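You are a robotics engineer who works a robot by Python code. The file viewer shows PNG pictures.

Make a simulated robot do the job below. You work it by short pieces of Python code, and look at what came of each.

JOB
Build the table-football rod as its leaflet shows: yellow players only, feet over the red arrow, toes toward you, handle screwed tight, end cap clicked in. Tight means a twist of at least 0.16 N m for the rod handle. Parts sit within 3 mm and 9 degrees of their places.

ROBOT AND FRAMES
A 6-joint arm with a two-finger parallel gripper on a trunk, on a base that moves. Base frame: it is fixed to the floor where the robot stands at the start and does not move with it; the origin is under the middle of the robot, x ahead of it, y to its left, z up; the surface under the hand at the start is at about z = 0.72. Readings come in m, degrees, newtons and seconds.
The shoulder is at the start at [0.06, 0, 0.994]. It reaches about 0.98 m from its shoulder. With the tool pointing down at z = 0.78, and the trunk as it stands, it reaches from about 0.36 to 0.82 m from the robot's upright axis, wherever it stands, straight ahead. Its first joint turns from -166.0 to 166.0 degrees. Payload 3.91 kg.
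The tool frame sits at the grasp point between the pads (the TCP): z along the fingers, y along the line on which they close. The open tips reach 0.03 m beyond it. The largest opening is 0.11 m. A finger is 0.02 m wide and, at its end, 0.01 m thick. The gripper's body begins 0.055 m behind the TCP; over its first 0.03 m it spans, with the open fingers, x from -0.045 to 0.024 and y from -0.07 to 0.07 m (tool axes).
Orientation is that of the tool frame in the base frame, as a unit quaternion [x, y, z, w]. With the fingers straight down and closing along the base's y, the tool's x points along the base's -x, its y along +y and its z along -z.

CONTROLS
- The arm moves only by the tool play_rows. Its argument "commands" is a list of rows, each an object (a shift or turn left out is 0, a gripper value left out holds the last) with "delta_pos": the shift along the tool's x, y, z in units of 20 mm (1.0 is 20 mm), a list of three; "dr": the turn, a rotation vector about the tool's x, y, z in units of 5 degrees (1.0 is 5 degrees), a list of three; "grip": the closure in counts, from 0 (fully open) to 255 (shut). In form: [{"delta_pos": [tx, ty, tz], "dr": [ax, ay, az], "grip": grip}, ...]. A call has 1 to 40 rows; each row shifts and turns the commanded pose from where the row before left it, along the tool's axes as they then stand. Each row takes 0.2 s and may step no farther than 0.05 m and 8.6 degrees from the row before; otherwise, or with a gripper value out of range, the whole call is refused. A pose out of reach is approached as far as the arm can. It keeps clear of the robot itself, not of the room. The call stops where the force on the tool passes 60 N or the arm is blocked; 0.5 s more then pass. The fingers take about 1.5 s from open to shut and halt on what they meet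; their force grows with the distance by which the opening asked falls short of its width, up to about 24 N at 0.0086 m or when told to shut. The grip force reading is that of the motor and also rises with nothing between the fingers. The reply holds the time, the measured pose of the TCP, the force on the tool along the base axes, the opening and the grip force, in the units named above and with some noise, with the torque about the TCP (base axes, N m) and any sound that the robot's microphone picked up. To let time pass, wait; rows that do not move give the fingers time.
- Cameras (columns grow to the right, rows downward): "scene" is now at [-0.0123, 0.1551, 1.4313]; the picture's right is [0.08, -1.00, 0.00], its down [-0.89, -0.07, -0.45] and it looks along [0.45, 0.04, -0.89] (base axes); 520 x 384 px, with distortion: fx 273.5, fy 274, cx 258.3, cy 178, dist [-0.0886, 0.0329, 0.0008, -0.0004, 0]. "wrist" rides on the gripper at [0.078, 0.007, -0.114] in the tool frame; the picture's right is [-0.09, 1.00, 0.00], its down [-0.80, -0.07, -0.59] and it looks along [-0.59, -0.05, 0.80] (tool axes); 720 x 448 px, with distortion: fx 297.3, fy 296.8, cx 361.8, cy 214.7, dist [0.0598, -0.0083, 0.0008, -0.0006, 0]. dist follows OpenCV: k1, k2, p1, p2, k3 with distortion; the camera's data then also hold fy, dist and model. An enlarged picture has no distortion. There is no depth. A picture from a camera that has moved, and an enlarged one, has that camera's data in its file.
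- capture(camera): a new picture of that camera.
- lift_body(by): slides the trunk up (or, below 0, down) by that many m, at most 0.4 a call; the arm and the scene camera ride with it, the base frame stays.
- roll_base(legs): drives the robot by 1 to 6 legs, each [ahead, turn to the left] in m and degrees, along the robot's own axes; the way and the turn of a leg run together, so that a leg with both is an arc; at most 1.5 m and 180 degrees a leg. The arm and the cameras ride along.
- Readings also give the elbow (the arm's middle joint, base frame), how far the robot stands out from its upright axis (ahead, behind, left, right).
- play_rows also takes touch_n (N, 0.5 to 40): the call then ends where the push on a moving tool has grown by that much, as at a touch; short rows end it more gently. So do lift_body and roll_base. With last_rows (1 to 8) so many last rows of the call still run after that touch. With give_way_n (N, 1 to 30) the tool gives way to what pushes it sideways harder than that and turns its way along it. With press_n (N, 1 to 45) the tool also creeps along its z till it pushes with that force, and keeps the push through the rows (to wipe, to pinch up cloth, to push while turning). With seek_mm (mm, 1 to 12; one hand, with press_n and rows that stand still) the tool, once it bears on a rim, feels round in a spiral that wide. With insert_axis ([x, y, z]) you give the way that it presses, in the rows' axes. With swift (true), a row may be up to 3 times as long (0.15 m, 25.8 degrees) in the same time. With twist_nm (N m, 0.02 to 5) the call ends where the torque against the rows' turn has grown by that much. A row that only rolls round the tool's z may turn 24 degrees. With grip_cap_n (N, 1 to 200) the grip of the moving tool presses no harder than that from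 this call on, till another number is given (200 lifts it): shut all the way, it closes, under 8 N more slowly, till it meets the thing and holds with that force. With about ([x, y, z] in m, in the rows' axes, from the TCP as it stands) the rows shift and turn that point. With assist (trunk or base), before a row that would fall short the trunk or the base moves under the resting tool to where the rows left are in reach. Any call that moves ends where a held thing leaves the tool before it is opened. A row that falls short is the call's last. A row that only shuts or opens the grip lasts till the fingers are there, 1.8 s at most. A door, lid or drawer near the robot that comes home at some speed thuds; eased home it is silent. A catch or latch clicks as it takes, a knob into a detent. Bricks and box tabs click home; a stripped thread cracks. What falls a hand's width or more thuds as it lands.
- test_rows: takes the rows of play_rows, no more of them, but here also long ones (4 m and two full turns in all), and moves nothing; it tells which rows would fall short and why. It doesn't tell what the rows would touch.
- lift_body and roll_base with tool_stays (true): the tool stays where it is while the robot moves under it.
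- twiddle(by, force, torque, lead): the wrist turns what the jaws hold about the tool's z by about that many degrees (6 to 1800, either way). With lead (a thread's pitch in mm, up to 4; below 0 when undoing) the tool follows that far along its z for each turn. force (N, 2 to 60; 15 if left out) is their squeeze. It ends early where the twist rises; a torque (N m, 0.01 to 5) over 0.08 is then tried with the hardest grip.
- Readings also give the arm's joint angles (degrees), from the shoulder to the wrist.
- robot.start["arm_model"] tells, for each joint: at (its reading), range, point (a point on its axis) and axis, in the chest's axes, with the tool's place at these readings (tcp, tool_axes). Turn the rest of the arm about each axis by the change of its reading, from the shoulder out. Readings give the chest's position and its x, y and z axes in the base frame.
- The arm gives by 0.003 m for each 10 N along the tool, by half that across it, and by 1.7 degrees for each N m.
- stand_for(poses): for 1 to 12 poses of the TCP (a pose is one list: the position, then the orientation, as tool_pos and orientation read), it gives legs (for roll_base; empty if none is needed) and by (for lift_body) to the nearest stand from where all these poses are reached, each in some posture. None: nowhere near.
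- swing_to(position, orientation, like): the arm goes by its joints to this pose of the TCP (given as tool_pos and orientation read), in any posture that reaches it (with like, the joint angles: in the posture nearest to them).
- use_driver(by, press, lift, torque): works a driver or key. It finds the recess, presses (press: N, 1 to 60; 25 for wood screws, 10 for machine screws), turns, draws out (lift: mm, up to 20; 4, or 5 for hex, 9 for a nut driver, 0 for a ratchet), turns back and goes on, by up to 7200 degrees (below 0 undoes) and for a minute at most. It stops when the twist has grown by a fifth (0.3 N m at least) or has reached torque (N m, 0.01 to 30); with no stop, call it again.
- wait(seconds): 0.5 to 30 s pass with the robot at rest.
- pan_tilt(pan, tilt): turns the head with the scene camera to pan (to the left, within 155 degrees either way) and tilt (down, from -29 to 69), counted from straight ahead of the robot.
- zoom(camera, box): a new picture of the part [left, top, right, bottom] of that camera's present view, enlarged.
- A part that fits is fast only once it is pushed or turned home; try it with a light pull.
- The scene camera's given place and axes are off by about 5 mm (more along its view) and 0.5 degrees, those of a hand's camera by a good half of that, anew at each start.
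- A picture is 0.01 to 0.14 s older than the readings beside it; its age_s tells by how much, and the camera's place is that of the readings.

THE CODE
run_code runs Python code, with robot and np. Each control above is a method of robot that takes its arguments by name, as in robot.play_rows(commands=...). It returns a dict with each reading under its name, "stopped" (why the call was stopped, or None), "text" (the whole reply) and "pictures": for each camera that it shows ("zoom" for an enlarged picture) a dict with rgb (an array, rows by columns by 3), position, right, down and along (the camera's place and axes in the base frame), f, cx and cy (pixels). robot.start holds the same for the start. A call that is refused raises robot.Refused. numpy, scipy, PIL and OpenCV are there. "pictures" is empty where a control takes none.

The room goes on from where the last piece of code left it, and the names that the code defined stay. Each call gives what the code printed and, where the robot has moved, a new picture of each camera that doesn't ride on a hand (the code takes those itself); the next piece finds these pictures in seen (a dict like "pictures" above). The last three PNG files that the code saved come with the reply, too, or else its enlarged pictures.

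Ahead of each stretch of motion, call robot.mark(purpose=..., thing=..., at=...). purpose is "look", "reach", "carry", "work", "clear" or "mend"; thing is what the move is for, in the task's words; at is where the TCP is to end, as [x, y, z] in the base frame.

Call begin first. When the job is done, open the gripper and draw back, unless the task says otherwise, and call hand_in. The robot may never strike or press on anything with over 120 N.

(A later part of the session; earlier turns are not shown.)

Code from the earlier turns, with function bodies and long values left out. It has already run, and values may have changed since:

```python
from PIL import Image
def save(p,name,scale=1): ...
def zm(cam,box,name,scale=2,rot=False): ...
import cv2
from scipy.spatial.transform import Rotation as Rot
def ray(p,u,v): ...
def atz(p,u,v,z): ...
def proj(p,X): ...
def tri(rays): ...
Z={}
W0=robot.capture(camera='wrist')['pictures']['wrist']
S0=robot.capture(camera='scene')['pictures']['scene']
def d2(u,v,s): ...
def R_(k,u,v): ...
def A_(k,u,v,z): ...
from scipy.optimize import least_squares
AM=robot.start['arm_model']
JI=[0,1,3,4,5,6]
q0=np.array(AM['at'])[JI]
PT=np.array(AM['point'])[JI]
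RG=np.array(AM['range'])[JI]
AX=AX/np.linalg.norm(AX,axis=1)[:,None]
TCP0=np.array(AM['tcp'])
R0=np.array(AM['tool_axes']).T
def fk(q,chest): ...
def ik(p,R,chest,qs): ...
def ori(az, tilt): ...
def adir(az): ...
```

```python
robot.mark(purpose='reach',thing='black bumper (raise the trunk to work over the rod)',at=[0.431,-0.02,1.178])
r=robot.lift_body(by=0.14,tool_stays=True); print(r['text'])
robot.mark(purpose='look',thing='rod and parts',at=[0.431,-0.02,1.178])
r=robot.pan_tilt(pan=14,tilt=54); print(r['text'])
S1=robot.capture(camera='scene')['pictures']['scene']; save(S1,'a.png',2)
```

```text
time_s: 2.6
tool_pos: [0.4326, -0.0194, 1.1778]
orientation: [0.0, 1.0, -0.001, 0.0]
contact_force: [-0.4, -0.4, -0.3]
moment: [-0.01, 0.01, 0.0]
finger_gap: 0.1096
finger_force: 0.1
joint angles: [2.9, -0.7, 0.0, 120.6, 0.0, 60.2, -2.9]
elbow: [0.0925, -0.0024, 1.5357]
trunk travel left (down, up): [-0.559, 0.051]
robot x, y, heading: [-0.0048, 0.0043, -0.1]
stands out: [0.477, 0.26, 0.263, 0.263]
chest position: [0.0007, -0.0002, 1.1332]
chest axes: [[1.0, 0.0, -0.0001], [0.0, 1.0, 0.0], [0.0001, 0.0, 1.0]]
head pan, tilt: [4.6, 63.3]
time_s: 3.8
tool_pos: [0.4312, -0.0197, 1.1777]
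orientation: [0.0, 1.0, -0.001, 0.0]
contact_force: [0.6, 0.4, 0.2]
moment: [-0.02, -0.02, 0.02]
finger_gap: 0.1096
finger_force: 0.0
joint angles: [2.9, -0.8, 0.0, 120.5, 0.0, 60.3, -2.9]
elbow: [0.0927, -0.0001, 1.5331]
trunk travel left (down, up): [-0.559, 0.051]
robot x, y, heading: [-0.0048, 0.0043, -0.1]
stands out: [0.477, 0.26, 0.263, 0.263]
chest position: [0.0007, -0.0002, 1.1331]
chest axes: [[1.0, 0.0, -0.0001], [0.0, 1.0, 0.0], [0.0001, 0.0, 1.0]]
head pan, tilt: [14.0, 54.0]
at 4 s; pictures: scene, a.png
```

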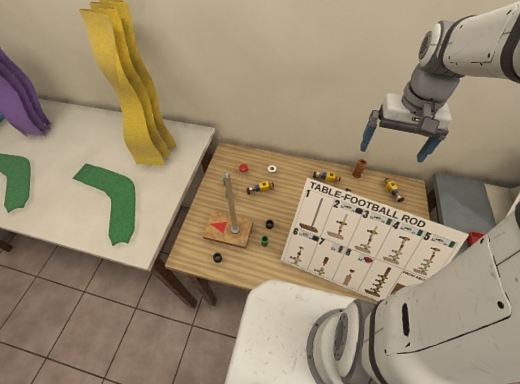

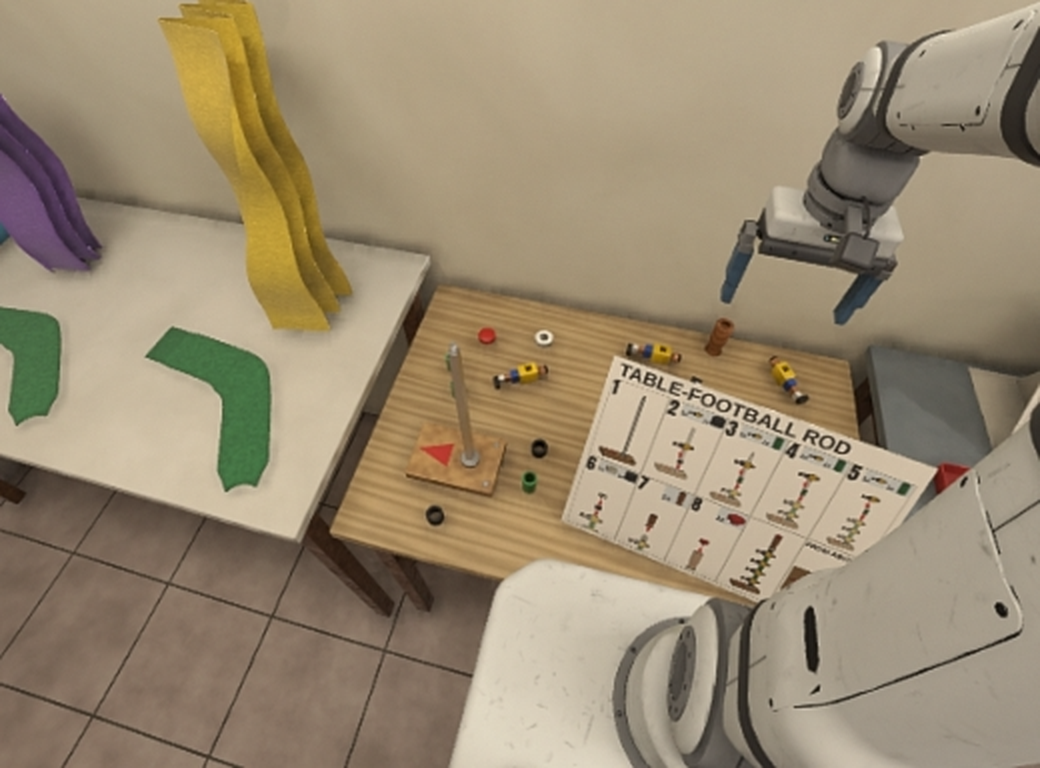

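```python
from PIL import ImageDraw
def pose(r): return np.array(r['tool_pos']),Rot.from_quat(r['orientation']).as_matrix()
p=Z['s_g']=zm('scene',[350,70,470,170],'a.png')
P,R=pose(r)
im=Image.open('a.png');d=ImageDraw.Draw(im)
for X in [[0,0,0],[0.078,0.007,-0.114],[0,.055,.03],[0,-.055,.03],[0.024,0.07,-0.055],[0.024,-0.07,-0.055],[-0.045,0.07,-0.085],[-0.045,-0.07,-0.085],[0,0,-0.135],[0,0,-0.205]]:
    u,v=proj(p,P+R@np.array(X))[0]*2+.5; d.ellipse([u-3,v-3,u+3,v+3],fill='red')
im.save('a.png')
zm('scene',[400,90,460,140],'b.png')
# noise of readings
L=[robot.capture(camera='wrist') for i in range(8)]
print(L[0].keys())
for l in L: print(l.get('tool_pos'),l.get('orientation'),l['pictures']['wrist']['position'],l['pictures']['wrist']['along'],l.get('time_s'))
print(S1['position'],S1['along'])
for n,(u,v) in dict(c1=(163,164),c2=(175,146),c3=(135,163)).items(): print(n,atz(S1,u,v,0.805))
```

```text
dict_keys(['stopped', 'text', 'taken', 'pictures'])
None None [ 0.3538 -0.0126  1.2921] [ 0.5912 -0.0541 -0.8047] None
None None [ 0.3538 -0.0126  1.2921] [ 0.5912 -0.0541 -0.8047] None
None None [ 0.3538 -0.0126  1.2921] [ 0.5912 -0.0541 -0.8047] None
None None [ 0.3538 -0.0126  1.2921] [ 0.5912 -0.0541 -0.8047] None
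None None [ 0.3538 -0.0126  1.2921] [ 0.5912 -0.0541 -0.8047] None
None None [ 0.3538 -0.0126  1.2921] [ 0.5912 -0.0541 -0.8047] None
None None [ 0.3538 -0.0126  1.2921] [ 0.5912 -0.0541 -0.8047] None
None None [ 0.3538 -0.0126  1.2921] [ 0.5912 -0.0541 -0.8047] None
[-0.0034  0.1682  1.5823] [ 0.5701  0.1422 -0.8092]
c1 [0.5211 0.6612 0.805 ]
c2 [0.6147 0.6551 0.805 ]
c3 [0.5002 0.767  0.805 ]
at 4 s; pictures: a.png, b.png
```

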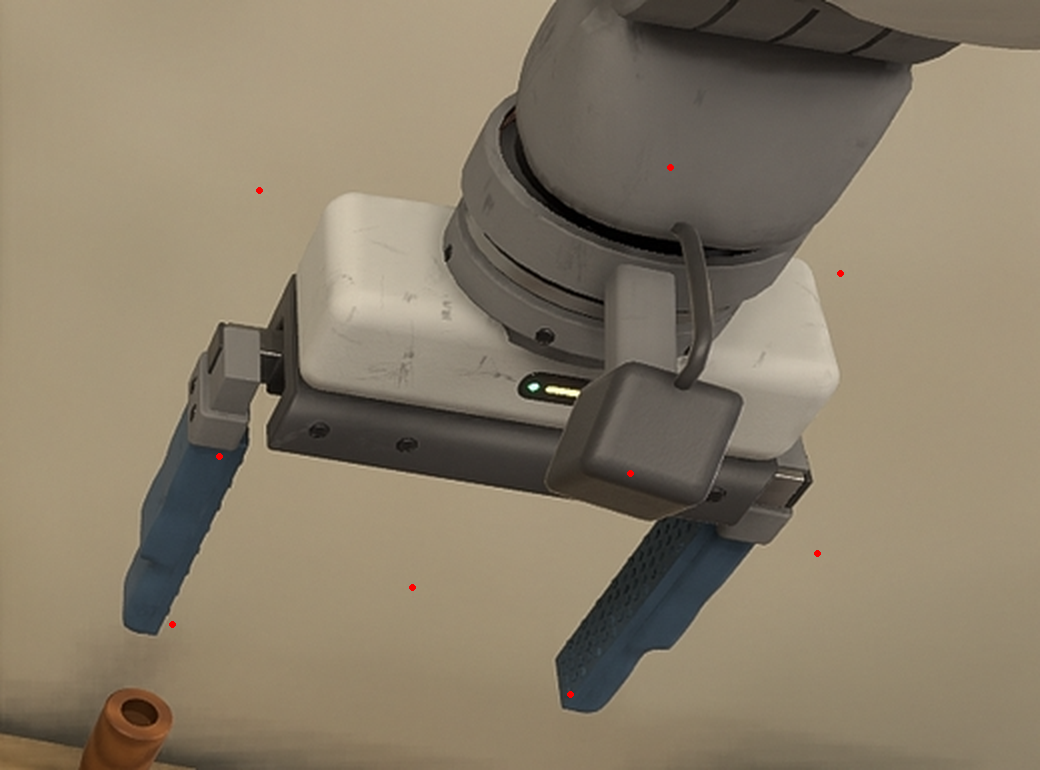

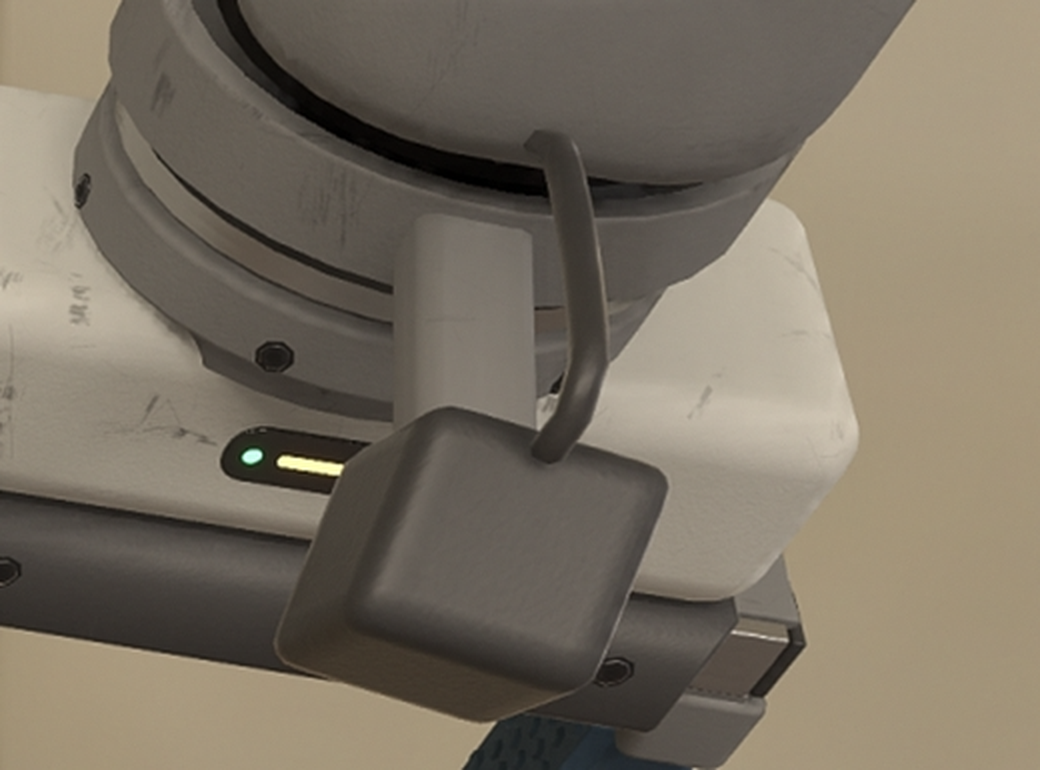

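```python
def camR(p):
    M=np.stack([p['right'],p['down'],p['along']],1);u,s,vt=np.linalg.svd(M);return u@vt
Pst=TCP0+np.array([0,0,0.9939]); u,s,vt=np.linalg.svd(R0);R0=u@vt
C_t=R0.T@(W0['position']-Pst); C_R=R0.T@camR(W0); print(C_t)
def toolpose(p):
    R=camR(p)@C_R.T; return p['position']-R@C_t,R
def now():
    return toolpose(robot.capture(camera='wrist')['pictures']['wrist'])
CH=np.array([0,0,1.1335])
def boxpts(lo,hi,st=0.006):
    g=[np.linspace(a,b,max(2,int((b-a)/st)+1)) for a,b in zip(lo,hi)];return np.stack(np.meshgrid(*g),-1).reshape(-1,3)
def cylpts(c,r,z0,z1):
    return np.array([[c[0]+r*np.cos(a),c[1]+r*np.sin(a),z] for a in np.linspace(0,6.28,16) for z in np.linspace(z0,z1,max(2,int((z1-z0)/.005)))])
def playerpts(c,az,z0):
    L=np.vstack([boxpts([-.021,-.012,0],[.018,.012,.035]),boxpts([-.068,-.016,.004],[-.021,.01,.031]),boxpts([.018,-.01,.007],[.04,.01,.028])])
    return L@Rot.from_euler('z',az,degrees=True).as_matrix().T+[c[0],c[1],z0]
s_,t_=np.meshgrid(np.linspace(0,1,60),np.linspace(0,1,45));s_=s_.reshape(-1,1);t_=t_.reshape(-1,1)
leaf=np.array([0.306,0.17,0.72])+s_*np.array([-0.072,-0.405,0])+t_*np.array([0.142,-0.027,0.268])
back=np.array([0.448,0.143,0.72])+(0.15+0.7*s_)*np.array([-0.072,-0.405,0])+t_*np.array([0,0,0.268])
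OB=dict(leaf=leaf,back=back,rod=cylpts((.364,.338),.008,.74,1.06),block=boxpts([.314,.288,.735],[.414,.438,.74]),
 ltab=boxpts([.14,.525,.80],[.75,.8,.808],.015),rtab=boxpts([.2,-.6,.78],[.76,-.33,.80],.015),cloth=boxpts([.48,.64,.8],[.64,.8,1.3],.02),wall=boxpts([.775,-.5,.7],[.776,.7,1.6],.015),
 B1=cylpts((.26,.365),.015,.72,.74),B2=cylpts((.414,.231),.015,.72,.74),G1=cylpts((.346,.232),.012,.72,.76),G2=cylpts((.487,.399),.012,.72,.76),G3=cylpts((.542,.424),.012,.72,.76),
 washer=cylpts((.645,.271),.016,.72,.734),cap=cylpts((.622,.38),.016,.72,.742),handle=cylpts((.70,-.055),.016,.72,.81),
 P1=playerpts((.553,.281),-62,.72),P2=playerpts((.655,.044),-90,.72),P3=playerpts((.5485,-.1666),-79,.72),P4=playerpts((.6666,-.185),27,.72),red=playerpts((.547,-.014),166.6,.72))
def sdbox(X,lo,hi):
    lo=np.array(lo);hi=np.array(hi);q=np.abs(X-(lo+hi)/2)-(hi-lo)/2
    return np.linalg.norm(np.maximum(q,0),axis=1)+np.minimum(q.max(1),0)
def sdcap(X,a,b,r):
    t=np.clip((X-a)@(b-a)/((b-a)@(b-a)),0,1);return np.linalg.norm(X-a-t[:,None]*(b-a),axis=1)-r
def clear(P,R,gap,q,skip=(),held=None):
    pts=fk(q,CH)[2];out={}
    for n,X in OB.items():
        if n in skip: continue
        T=(X-P)@R;Ta=T.copy();Ta[:,1]=np.abs(Ta[:,1])
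        ds=dict(fing=np.minimum(sdbox(Ta,[-.01,gap/2,0],[.01,gap/2+.01,.03]),sdbox(Ta,[-.012,gap/2,-.055],[.012,gap/2+.016,.005])),body=sdbox(T,[-.045,-.07,-.085],[.024,.07,-.055]),body2=sdbox(T,[-.045,-.062,-.125],[.03,.062,-.085]),
          cam=np.linalg.norm(T-[.086,.007,-.125],axis=1)-.025,wrist=sdcap(T,np.array([0,0,-.15]),np.array([0,0,-.205]),.05),fore=sdcap(X,pts[4],pts[3],.06),up=sdcap(X,pts[1],pts[2],.08))
        if held is not None: ds['held']=held(X,P,R)
        k=min(ds,key=lambda k:ds[k].min());out[n]=(float(ds[k].min()),k)
    return out
GO=0.02
def st2pose(s):
    R=ori(s[3],s[4]);return np.array(s[:3])-GO*R[:,2],R
def g2c(gap): return int(np.clip(round(255*(1-gap/0.11)),0,255))
def plan(s0,wps,v=0.04,w=7.0,blend=0.06,ease=2.5):
    # states: grip point xyz, az, tilt, gap; corners rounded
    S=np.array([s0]+list(wps),float)
    met=lambda d:np.maximum(np.maximum(np.linalg.norm(d[...,:3],axis=-1)/v,np.linalg.norm(d[...,3:5],axis=-1)/w),1e-9)
    pts=[S[0]]
    for i in range(1,len(S)-1):
        a=S[i-1]-S[i];b=S[i+1]-S[i]
        bl=blend[i-1] if hasattr(blend,'__len__') else blend
        fa=min(.5,bl/max(np.linalg.norm(a[:3]),1e-6));fb=min(.5,bl/max(np.linalg.norm(b[:3]),1e-6))
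        for t in np.linspace(0,1,15): pts.append(S[i]+(1-t)**2*fa*a+t*t*fb*b)
    pts.append(S[-1]);pts=np.array(pts)
    L=np.r_[0,np.cumsum(met(np.diff(pts,axis=0)))]
    n=1
    while True:
        k=np.arange(n)+.5;sp=np.minimum(1,np.minimum(k,n-k)/ease+.15)
        if sp.sum()>=L[-1]:break
        n+=1
    tt=np.cumsum(sp)/sp.sum()*L[-1]
    return np.stack([np.interp(tt,L,pts[:,j]) for j in range(6)],1)
def check(path,skip=(),held=None,thr=0.03):
    q=QN.copy();best={};qs=[]
    for s in path:
        P,R=st2pose(s);q,e=ik(P,R,CH,q);qs.append(q)
        if e>1e-3 or ((q<RG[:,0]+1)|(q>RG[:,1]-1)).any(): print('IK trouble',s,q.round(0),e)
        for n,(d,k) in clear(P,R,s[5],q,skip,held).items():
            if n not in best or d<best[n][0]: best[n]=(round(d,3),k,s[:3].round(3).tolist())
    qs=np.array(qs);print(len(path),'rows; q range',qs.min(0).round(0),qs.max(0).round(0),'max step',np.abs(np.diff(np.vstack([QN,qs]),axis=0)).max(0).round(1))
    for n,b in best.items():
        if b[0]<thr: print('   ',n,b)
def torows(path,grip=None,start=None):
    P,R=start if start is not None else now();rows=[]
    for s in path:
        P1,R1=st2pose(s)
        row=dict(delta_pos=(R.T@(P1-P)/.02).tolist(),dr=(np.degrees(Rot.from_matrix(R.T@R1).as_rotvec())/5).tolist())
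        if grip=='path': row['grip']=g2c(s[5])
        elif grip is not None: row['grip']=grip
        rows.append(row);P,R=P1,R1
    return rows
def state(P,R,gap=0):
    return np.r_[P+GO*R[:,2],np.degrees(np.arctan2(R[0,1],-R[1,1])),np.degrees(np.arctan2(R[2,0],-R[2,2])),gap]
LOG=[]
def report(r):
    global QN,LAST
    LAST=r;QN=np.array(r['joint angles'])[JI];P,R=now();LOG.append((r['tool_pos'],P))
    extra=[l for l in r['text'].split('\n') if l.split(':')[0] not in ('time_s','tool_pos','orientation','contact_force','moment','finger_gap','finger_force','joint angles','elbow','trunk travel left (down, up)','robot x, y, heading','stands out','chest position','chest axes','head pan, tilt')]
    print('t',r['time_s'],'stopped',r['stopped'],'| G',state(P,R,r['finger_gap']),'roll',round(np.degrees(np.arcsin(R[2,1])),2),'F',r['contact_force'],'M',r['moment'],'ff',r['finger_force'],'chest z',r['chest position'][2],extra)
def run(path,grip=None,**kw):
    global CUR
    for i in range(0,len(path),40):
        r=robot.play_rows(commands=torows(path[i:i+40],grip),**kw)
        if r['stopped']: break
    CUR=np.array(path[-1]);report(r)
    if r['stopped']:
        s=state(*now(),CUR[5]);s[3]=CUR[3]+(s[3]-CUR[3]+180)%360-180;CUR=s
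    return r
def mark(purpose,thing,s): robot.mark(purpose=purpose,thing=thing,at=[round(float(x),4) for x in st2pose(s)[0]])
QN=np.array(r['joint angles'])[JI]
CUR=state(*now(),0.11);CUR[3]=-180;print(CUR)
path=plan(CUR,[[.47,.235,1.08,-160,35,.06],[.425,.236,.93,-155,45,.055],[.414,.231,.80,-155,45,.055]],blend=0.1)
check(path)
check(plan(path[-1],[[.414,.231,.737,-155,45,.055]]))
```

```text
[ 0.0779  0.0065 -0.1137]
[   0.4317   -0.0191    1.1584 -180.       -0.0057    0.11  ]
16 rows; q range [-31.   1.  88.  -0.  61.  -2.] [  1.  65. 120.   4.  88.   6.] max step [5.  6.  5.3 0.8 4.5 2. ]
4 rows; q range [-31.  66.  83.   4.  69.   3.] [-31.  73.  87.   4.  72.   3.] max step [33.8 66.7 33.1  4.4 11.3  5.7]
    block (0.009, 'fing', [0.414, 0.231, 0.737])
    B2 (0.013, 'fing', [0.414, 0.231, 0.737])
at 4 s; pictures: none, as the robot has not moved
```

```python
path=plan(CUR,[[.47,.235,1.08,-162,35,.06],[.425,.236,.93,-160,45,.052],[.414,.231,.79,-160,45,.052]],blend=0.1)
check(path)
mark('reach','black bumper',[.414,.231,.737,-160,45,.052])
r=run(path,'path')
W1=robot.capture(camera='wrist')['pictures']['wrist'];save(W1,'a.png',1.5)
```

```text
16 rows; q range [-30.   1.  88.  -0.  61.  -2.] [  1.  66. 120.   7.  87.   7.] max step [5.  6.1 5.4 1.  4.6 2.2]
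t 7.4 stopped None | G [   0.4137    0.2311    0.7887 -160.306    44.8629    0.053 ] roll 0.02 F [-0.4, 0.3, 0.9] M [0.02, 0.01, -0.01] ff 0.0 chest z 1.1331 ["joints allow a turn about the tool's z of: [160.0, -170.0]"]
at 7 s; pictures: scene, a.png
```

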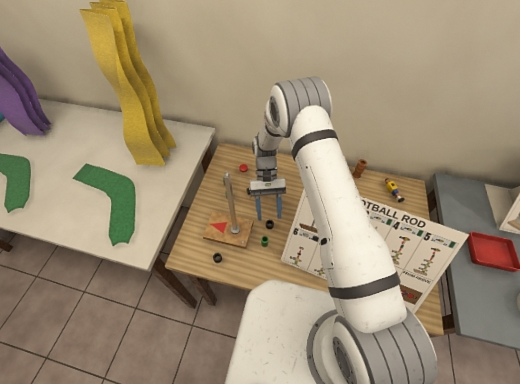

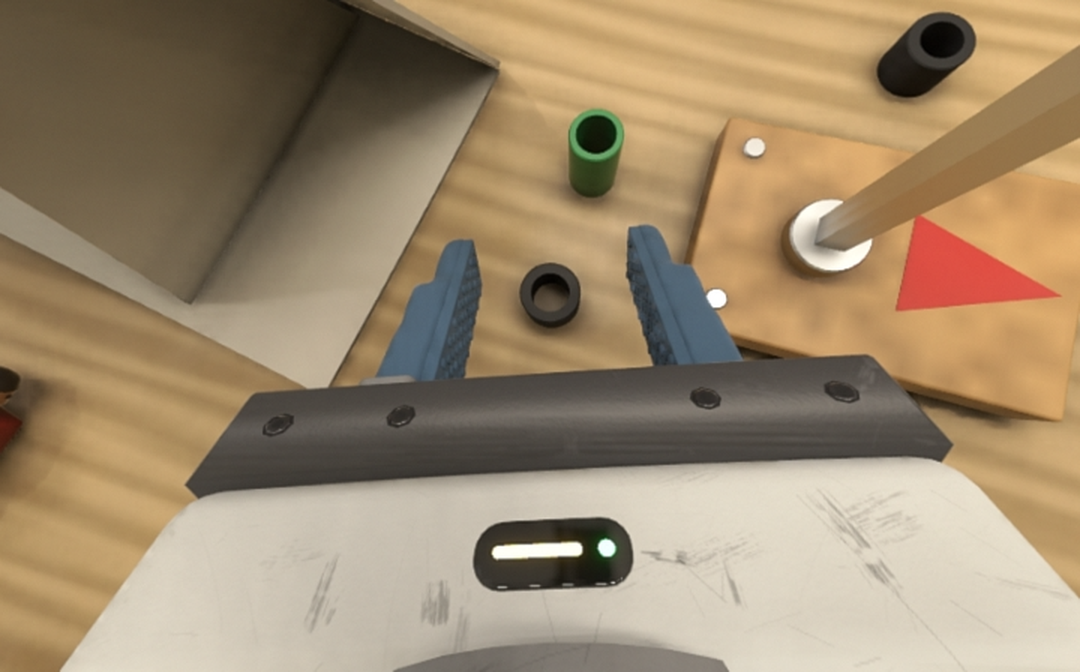

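```python
def zat(cam,X,w,name,key=None,scale=None):
    p=robot.capture(camera=cam)['pictures'][cam];u,v=proj(p,np.array(X))[0];H,W=p['rgb'].shape[:2];h=w*H/W
    l=np.clip(u-w/2,0,W-w);t=np.clip(v-h/2,0,H-h)
    z=zm(cam,[int(l),int(t),int(l+w),int(t+h)],name,scale or (2 if cam=='scene' else 1.5))
    if key: Z[key]=z
    return z
zat('wrist',[.385,.231,.75],260,'a.png','w1_a')
zat('wrist',[.26,.365,.735],130,'b.png','w1_b')
zat('wrist',[.364,.37,.74],290,'c.png','w1_c')
```

```text
at 7 s; pictures: a.png, b.png, c.png
```

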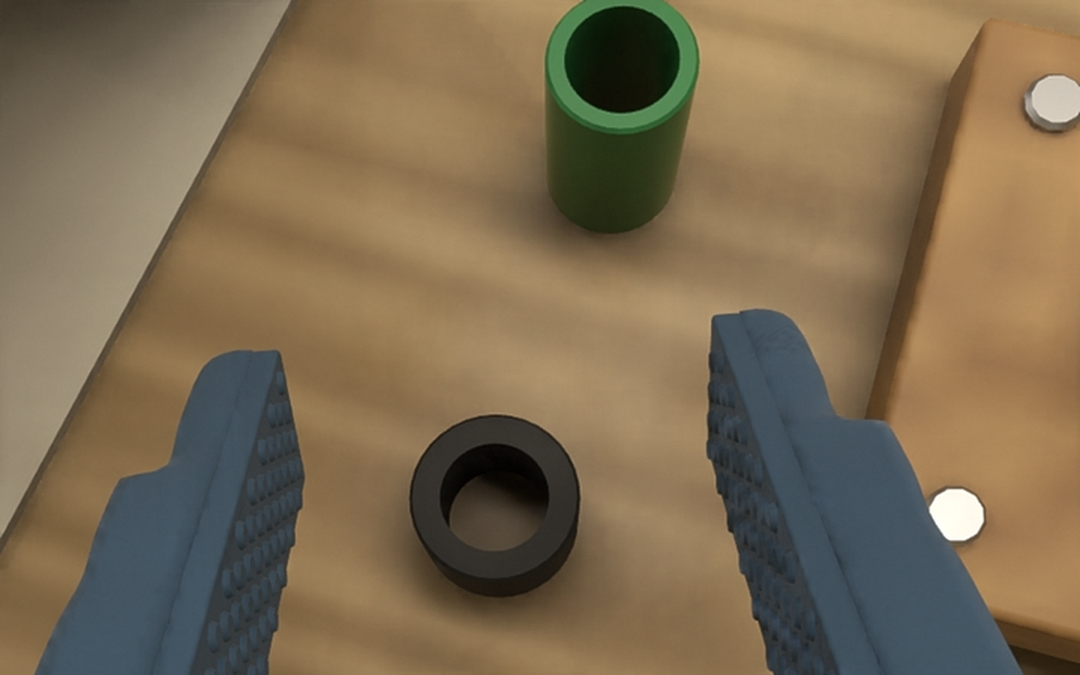

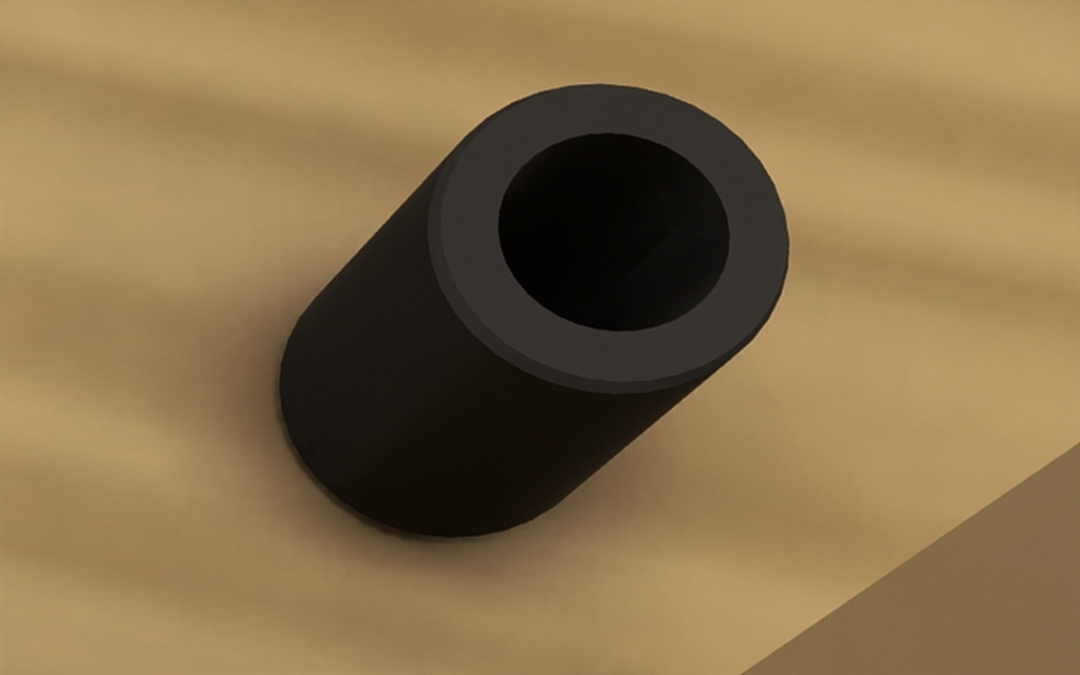

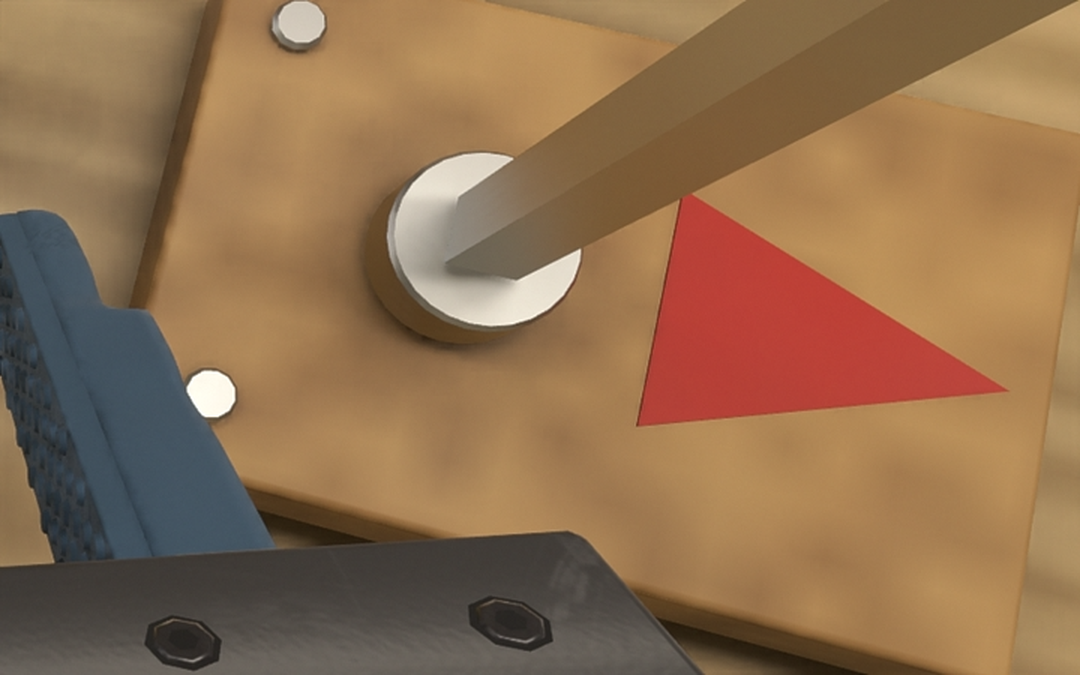

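```python
from scipy.ndimage import map_coordinates,gaussian_filter
def snap(p,uv,nrm,rng):
    img=gaussian_filter(p['rgb'].astype(float),(0.8,0.8,0));ts=np.arange(-rng,rng+.01,.25)
    Q=uv[:,None,:]+ts[None,:,None]*nrm[:,None,:]
    V=np.stack([map_coordinates(img[...,c],[Q[...,1],Q[...,0]],order=3,mode='nearest') for c in range(3)],-1)
    g=np.linalg.norm(np.gradient(V,axis=1),axis=-1);i=g.argmax(1)
    H,W=img.shape[:2];E=Q[np.arange(len(uv)),i]
    ok=(i>0)&(i<len(ts)-1)&(E[:,0]>1)&(E[:,0]<W-2)&(E[:,1]>1)&(E[:,1]<H-2)
    return E,ok
def fitcirc(p,c,r,rngs=(8,4,2.5),ang=(0,360),draw=None):
    c=np.array(c,float);a=np.radians(np.linspace(*ang,90,endpoint=False));U=np.stack([np.cos(a),np.sin(a),0*a],1)
    for rng in rngs:
        uv=proj(p,c+r*U);n=proj(p,c+1.02*r*U)-uv;n/=np.linalg.norm(n,axis=1)[:,None]
        E,ok=snap(p,uv,n,rng);X=np.array([atz(p,*e,c[2]) for e in E[ok]])
        s=least_squares(lambda v:np.hypot(X[:,0]-v[0],X[:,1]-v[1])-v[2],[c[0],c[1],r],loss='cauchy',f_scale=1e-4,x_scale=1e-3)
        c[:2]=s.x[:2];r=s.x[2]
    if draw: overlay(p,[np.vstack([c+r*U,c+r*U[:1]])],draw)
    return c,r,float(np.median(np.abs(s.fun)))
def overlay(p,lines,name,s=1.5):
    im=Image.fromarray(p['rgb']);im=im.resize((int(im.width*s),int(im.height*s)),Image.LANCZOS);d=ImageDraw.Draw(im)
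    for L in lines:
        uv=(proj(p,np.array(L))+.5)*s-.5
        if len(uv)==1: u,v=uv[0];d.ellipse([u-2,v-2,u+2,v+2],fill='magenta')
        else: d.line([tuple(x) for x in uv],fill='magenta',width=1)
    im.save(name)
def circ(c,r):
    a=np.linspace(0,2*np.pi,60);return np.array(c)+r*np.stack([np.cos(a),np.sin(a),0*a],1)
def rayto(p,X): d=X-p['position'];return p['position'],d/np.linalg.norm(d)
for n,a,b in [('tip',(187,339),(1009,391)),('t1',(430,278),(638,426)),('t2',(398,432),(683,189)),('scr1',(678,501),(301,22)),('scr2',(720,244),(211,393))]:
    print(n,tri([R_('s_base',*a),R_('w1_c',*b)]))
for n,k,uv,z,r_ in [('B2','w1_a',(495,497),.74,.009),('G1','w1_a',(622,60),.76,.009),('B1','w1_b',(614,232),.74,.009)]:
    print(n,fitcirc(Z[k],A_(k,*uv,z),r_))
print('B1 out',fitcirc(Z['w1_b'],A_('w1_b',610,237,.739),.014))
print('B1 bottom',fitcirc(Z['w1_b'],A_('w1_b',447,387,.72),.014,ang=(-120,50),draw='a.png'))
print('B2 bottom',fitcirc(Z['w1_a'],A_('w1_a',499,520,.72),.014,ang=(-40,80)))
print('G1 bottom',fitcirc(Z['w1_a'],A_('w1_a',611,168,.72),.012,ang=(-70,90)))
print('rod base',[A_('w1_c',*c,.748) for c in [(459,198),(447,263),(518,280)]])
print('leaflet floor',[atz(W1,u/1.5,v/1.5,.722) for u,v in [(499,66),(326,388),(190,303)]])
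print('P1',tri([R_('w_p1',321.5,280.5),R_('s_p1',629,463)]))
P,R=now()
overlay(Z['w1_a'],[[P+R@np.array(x) for x in [(0.01,s*.0265,-.03),(0.01,s*.0265,.03),(-0.01,s*.0265,.03),(-0.01,s*.0265,-.03)]] for s in (1,-1)],'b.png')
```

```text
tip (array([0.3597, 0.4261, 0.7445]), [0.0017285877687546881, 0.0017285877687547252])
t1 (array([0.3814, 0.3697, 0.7453]), [0.001529058141671403, 0.0015290581416715066])
t2 (array([0.3383, 0.3696, 0.7452]), [0.001482707596287507, 0.0014827075962874287])
scr1 (array([0.3249, 0.2997, 0.7469]), [0.0008073442773255029, 0.0008073442773255374])
scr2 (array([0.3954, 0.2994, 0.7489]), [0.0009048961447426676, 0.0009048961447426984])
B2 (array([0.4097, 0.2293, 0.74  ]), np.float64(0.008890876320291714), 1.712227710003178e-05)
G1 (array([0.3427, 0.2314, 0.76  ]), np.float64(0.008782545488398543), 2.166122352278369e-05)
B1 (array([0.2543, 0.3654, 0.74  ]), np.float64(0.008914627660890205), 1.3372699210452768e-05)
B1 out (array([0.2539, 0.3656, 0.739 ]), np.float64(0.014020487769609303), 3.501954271454676e-05)
B1 bottom (array([0.2538, 0.3656, 0.72  ]), np.float64(0.01398320382057271), 2.1779426367146866e-05)
B2 bottom (array([0.4096, 0.2293, 0.72  ]), np.float64(0.013926220419836655), 1.489039504954607e-05)
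G1 bottom (array([0.3413, 0.2311, 0.72  ]), np.float64(0.011888311962725407), 3.3275872037816234e-05)
rod base [array([0.3508, 0.3311, 0.748 ]), array([0.3627, 0.3315, 0.748 ]), array([0.3626, 0.3433, 0.748 ])]
leaflet floor [array([0.296 , 0.1676, 0.722 ]), array([0.4816, 0.1352, 0.722 ]), array([0.4603, 0.0543, 0.722 ])]
P1 (array([0.5522, 0.2815, 0.7576]), [0.002341618775474817, 0.00234161877547483])
at 7 s; pictures: a.png, b.png
```

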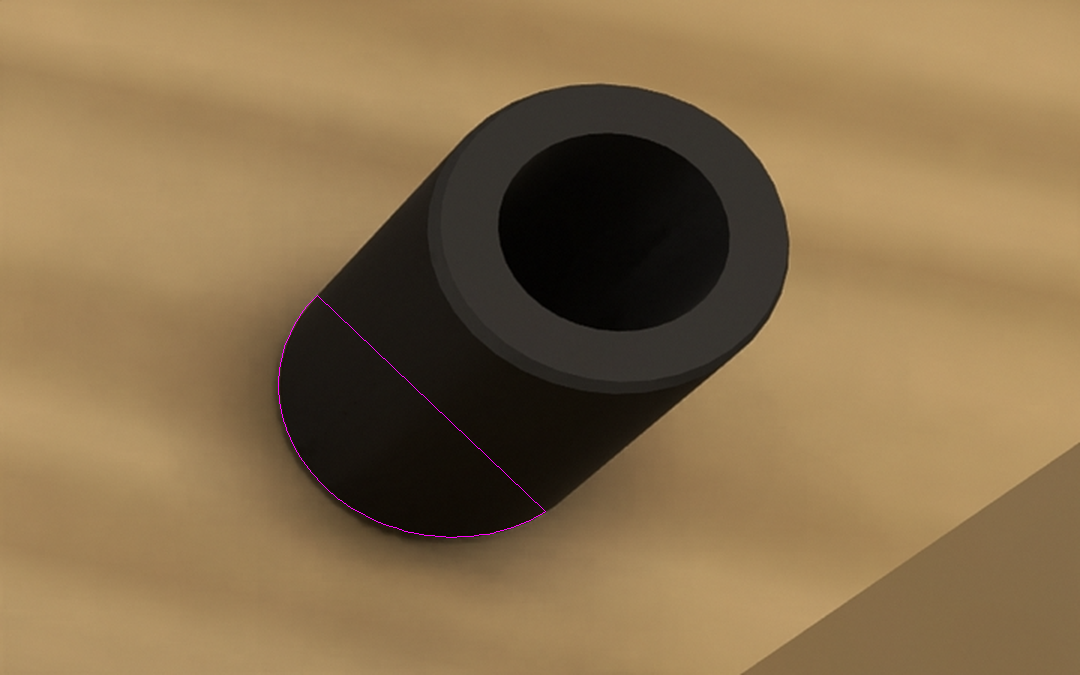

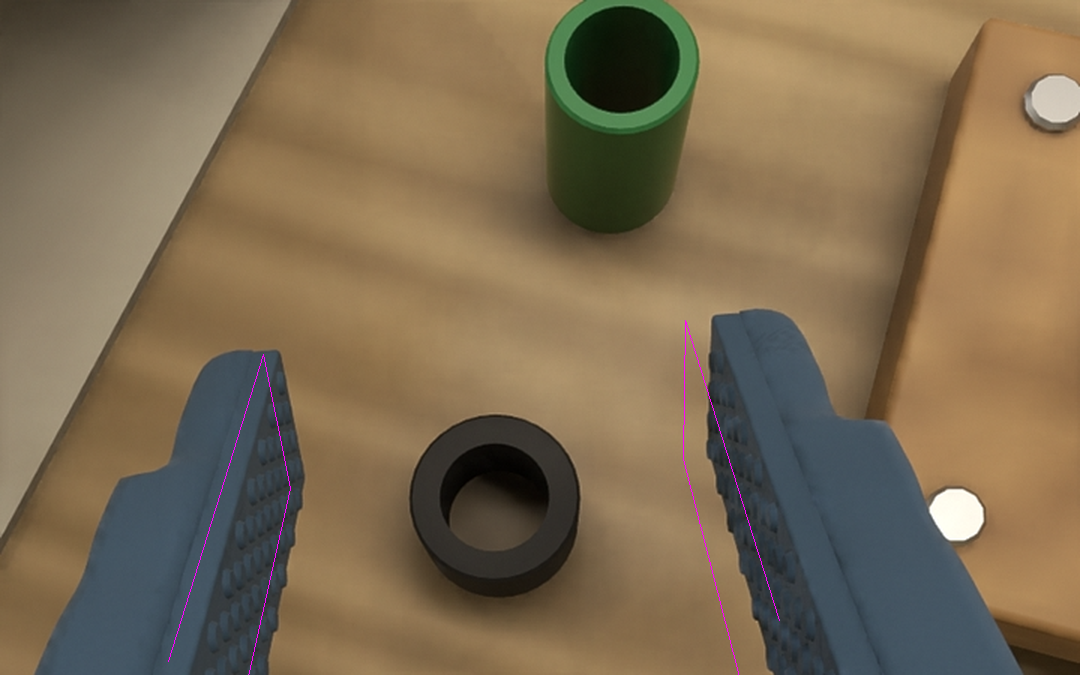

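```python
def fitsq(p,c,yaw,h,rngs=(6,3,2),draw=None,sides=(0,1,2,3)):
    c=np.array(c,float)
    for rng in rngs:
        Xs=[];K=[]
        for k in sides:
            n=adir(yaw+90*k);t=adir(yaw+90*k+90);X=c+h*n+np.linspace(-.7,.7,20)[:,None]*h*t
            uv=proj(p,X);tt=proj(p,X+1e-4*t)-uv;nn=tt[:,::-1]*[1,-1];nn/=np.linalg.norm(nn,axis=1)[:,None]
            E,ok=snap(p,uv,nn,rng);Xs+=[atz(p,*e,c[2]) for e in E[ok]];K+=[k]*ok.sum()
        Xs=np.array(Xs);K=np.array(K)
        f=lambda v:(Xs[:,0]-v[0])*np.cos(np.radians(v[2]+90*K))+(Xs[:,1]-v[1])*np.sin(np.radians(v[2]+90*K))-v[3]
        s=least_squares(f,[c[0],c[1],yaw,h],loss='cauchy',f_scale=1e-4,x_scale=[1e-3,1e-3,5,1e-3]);c[:2]=s.x[:2];yaw,h=s.x[2:]
    if draw: overlay(p,[sq(c,yaw,h)],draw)
    return c,yaw,h,float(np.median(np.abs(s.fun)))
def sq(c,yaw,h): return [np.array(c)+h*2**.5*adir(yaw+45+90*k) for k in range(5)]
def fitpoly(p,UV,rngs=(5,2.5)):
    UV=np.array(UV,float);n=len(UV)
    for rng in rngs:
        Ls=[]
        for k in range(n):
            a,b=UV[k],UV[(k+1)%n];uv=a+np.linspace(.15,.85,25)[:,None]*(b-a);t=(b-a)/np.linalg.norm(b-a)
            E,ok=snap(p,uv,np.tile([t[1],-t[0]],(25,1)),rng)
            vx,vy,x,y=cv2.fitLine(E[ok].astype(np.float32),cv2.DIST_L1,0,.001,.001)[:,0];Ls.append([vy,-vx,vx*y-vy*x])
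        UV=np.array([(lambda h:h[:2]/h[2])(np.cross(Ls[k-1],Ls[k])) for k in range(n)],float)
    return UV
OBS=[]  # cam, pic, name, uv, sigma(px), toolpose or None
def lite(p): return {k:v for k,v in p.get('raw',p).items() if k!='rgb'}
def ob(cam,p,name,uv,tp=None,sg=None): OBS.append((cam,lite(p),name,np.array(uv,float),sg or max(.4,p['f']*3e-4),tp))
def obX(cam,p,name,X,**k): ob(cam,p,name,proj(p,X)[0],**k)
def obc(k,name,uv,z,r_):
    f=fitcirc(Z[k],A_(k,*uv,z),r_,rngs=(3,2));print(k,name,f);obX(k[0],Z[k],name,f[0])
def obs_(k,name,uv,yaw):
    f=fitsq(Z[k],A_(k,*uv,.755),yaw,.0063,rngs=(3,2));print(k,name,f);obX(k[0],Z[k],name,f[0])
obs_('s_p1','P1',(629,463),-62);obs_('w_p1','P1',(321.5,280.5),-62);obs_('s_h','P4',(765,436),27);obs_('w_h','P4',(235,501.5),27)
obs_('w_h','P2',(826.5,430),-90);obs_('w_h','P3',(210.5,204),-79);obs_('w_h','red',(654,162),166.6)
obc('s_p1','washer',(727,209),.733,.008);obc('w_p1','washer',(178.5,573),.733,.008);obc('s_h','handle',(358,188),.81,.009);obc('w_h','handle',(569.5,626),.81,.009)
obc('w_p1','G3',(920,193),.756,.009);obc('s_base','G1',(969,416),.756,.009);obc('s_base','B2',(1011,213),.74,.009)
obc('w1_a','B2',(495,497),.74,.009);obc('w1_a','G1',(622,60),.756,.009);obc('w1_b','B1',(614,232),.74,.009)
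obc('s_g','handle',(140,712),.81,.009)
for k,c in [('s_base',[(187,339),(430,278),(398,432)]),('w1_c',[(1009,391),(638,426),(683,189)])]:
    UV=fitpoly(Z[k],[d2(*x,2 if k[0]=='s' else 1.5) for x in c])
    for n,uv in zip(('a0','a1','a2'),UV): ob(k[0],Z[k],n,uv)
TP1=now()
zat('scene',[.39,.231,.77],70,'a.png','s1_a')
zat('scene',[.364,.338,1.05],50,'b.png','s1_top')
Z['w1_body']=zm('wrist',[150,130,600,330],'c.png',1.5)
```

```text
s_p1 P1 (array([0.5568, 0.2838, 0.755 ]), np.float64(-60.94027861107649), np.float64(0.00629482933862695), 1.914036550164106e-05)
w_p1 P1 (array([0.5514, 0.2805, 0.755 ]), np.float64(-60.78603155904623), np.float64(0.006221330009000032), 3.320310304146543e-05)
s_h P4 (array([ 0.6722, -0.1842,  0.755 ]), np.float64(29.38611948098392), np.float64(0.00625478302320054), 3.966431789903524e-06)
w_h P4 (array([ 0.6666, -0.185 ,  0.755 ]), np.float64(29.823028013185112), np.float64(0.006144792086622877), 4.981276925592956e-06)
w_h P2 (array([0.6549, 0.0437, 0.755 ]), np.float64(-91.48670896248677), np.float64(0.006182554005149548), 9.290535929212806e-06)
w_h P3 (array([ 0.5484, -0.1666,  0.755 ]), np.float64(-79.20512882838673), np.float64(0.006185829217264254), 9.779609441862118e-06)
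w_h red (array([ 0.5471, -0.0138,  0.755 ]), np.float64(165.09788355311304), np.float64(0.006207284039579842), 2.0542801643103157e-05)
s_p1 washer (array([0.6531, 0.2746, 0.733 ]), np.float64(0.008874717120567322), 4.888059770311211e-05)
w_p1 washer (array([0.6449, 0.2723, 0.733 ]), np.float64(0.008793581519478769), 4.5780404662522714e-05)
s_h handle (array([ 0.7009, -0.0538,  0.81  ]), np.float64(0.009089673051245927), 8.968375102050806e-06)
w_h handle (array([ 0.698 , -0.0568,  0.81  ]), np.float64(0.00895944178371336), 2.1316327629061424e-06)
w_p1 G3 (array([0.5418, 0.4267, 0.756 ]), np.float64(0.00883550612429178), 3.2229405903072376e-05)
s_base G1 (array([0.3487, 0.2329, 0.756 ]), np.float64(0.0088834867538724), 9.946093028509635e-06)
s_base B2 (array([0.4158, 0.231 , 0.74  ]), np.float64(0.008896686981467998), 1.5103011828315055e-05)
w1_a B2 (array([0.4097, 0.2293, 0.74  ]), np.float64(0.008893134491165317), 1.4329064127639388e-05)
w1_a G1 (array([0.3404, 0.231 , 0.756 ]), np.float64(0.008979851477706495), 1.9259081341780303e-05)
w1_b B1 (array([0.2543, 0.3654, 0.74  ]), np.float64(0.00891486315158583), 1.219246734796356e-05)
s_g handle (array([ 0.7044, -0.0524,  0.81  ]), np.float64(0.009047432708733304), 4.1850148701887135e-07)
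at 7 s; pictures: a.png, b.png, c.png
```

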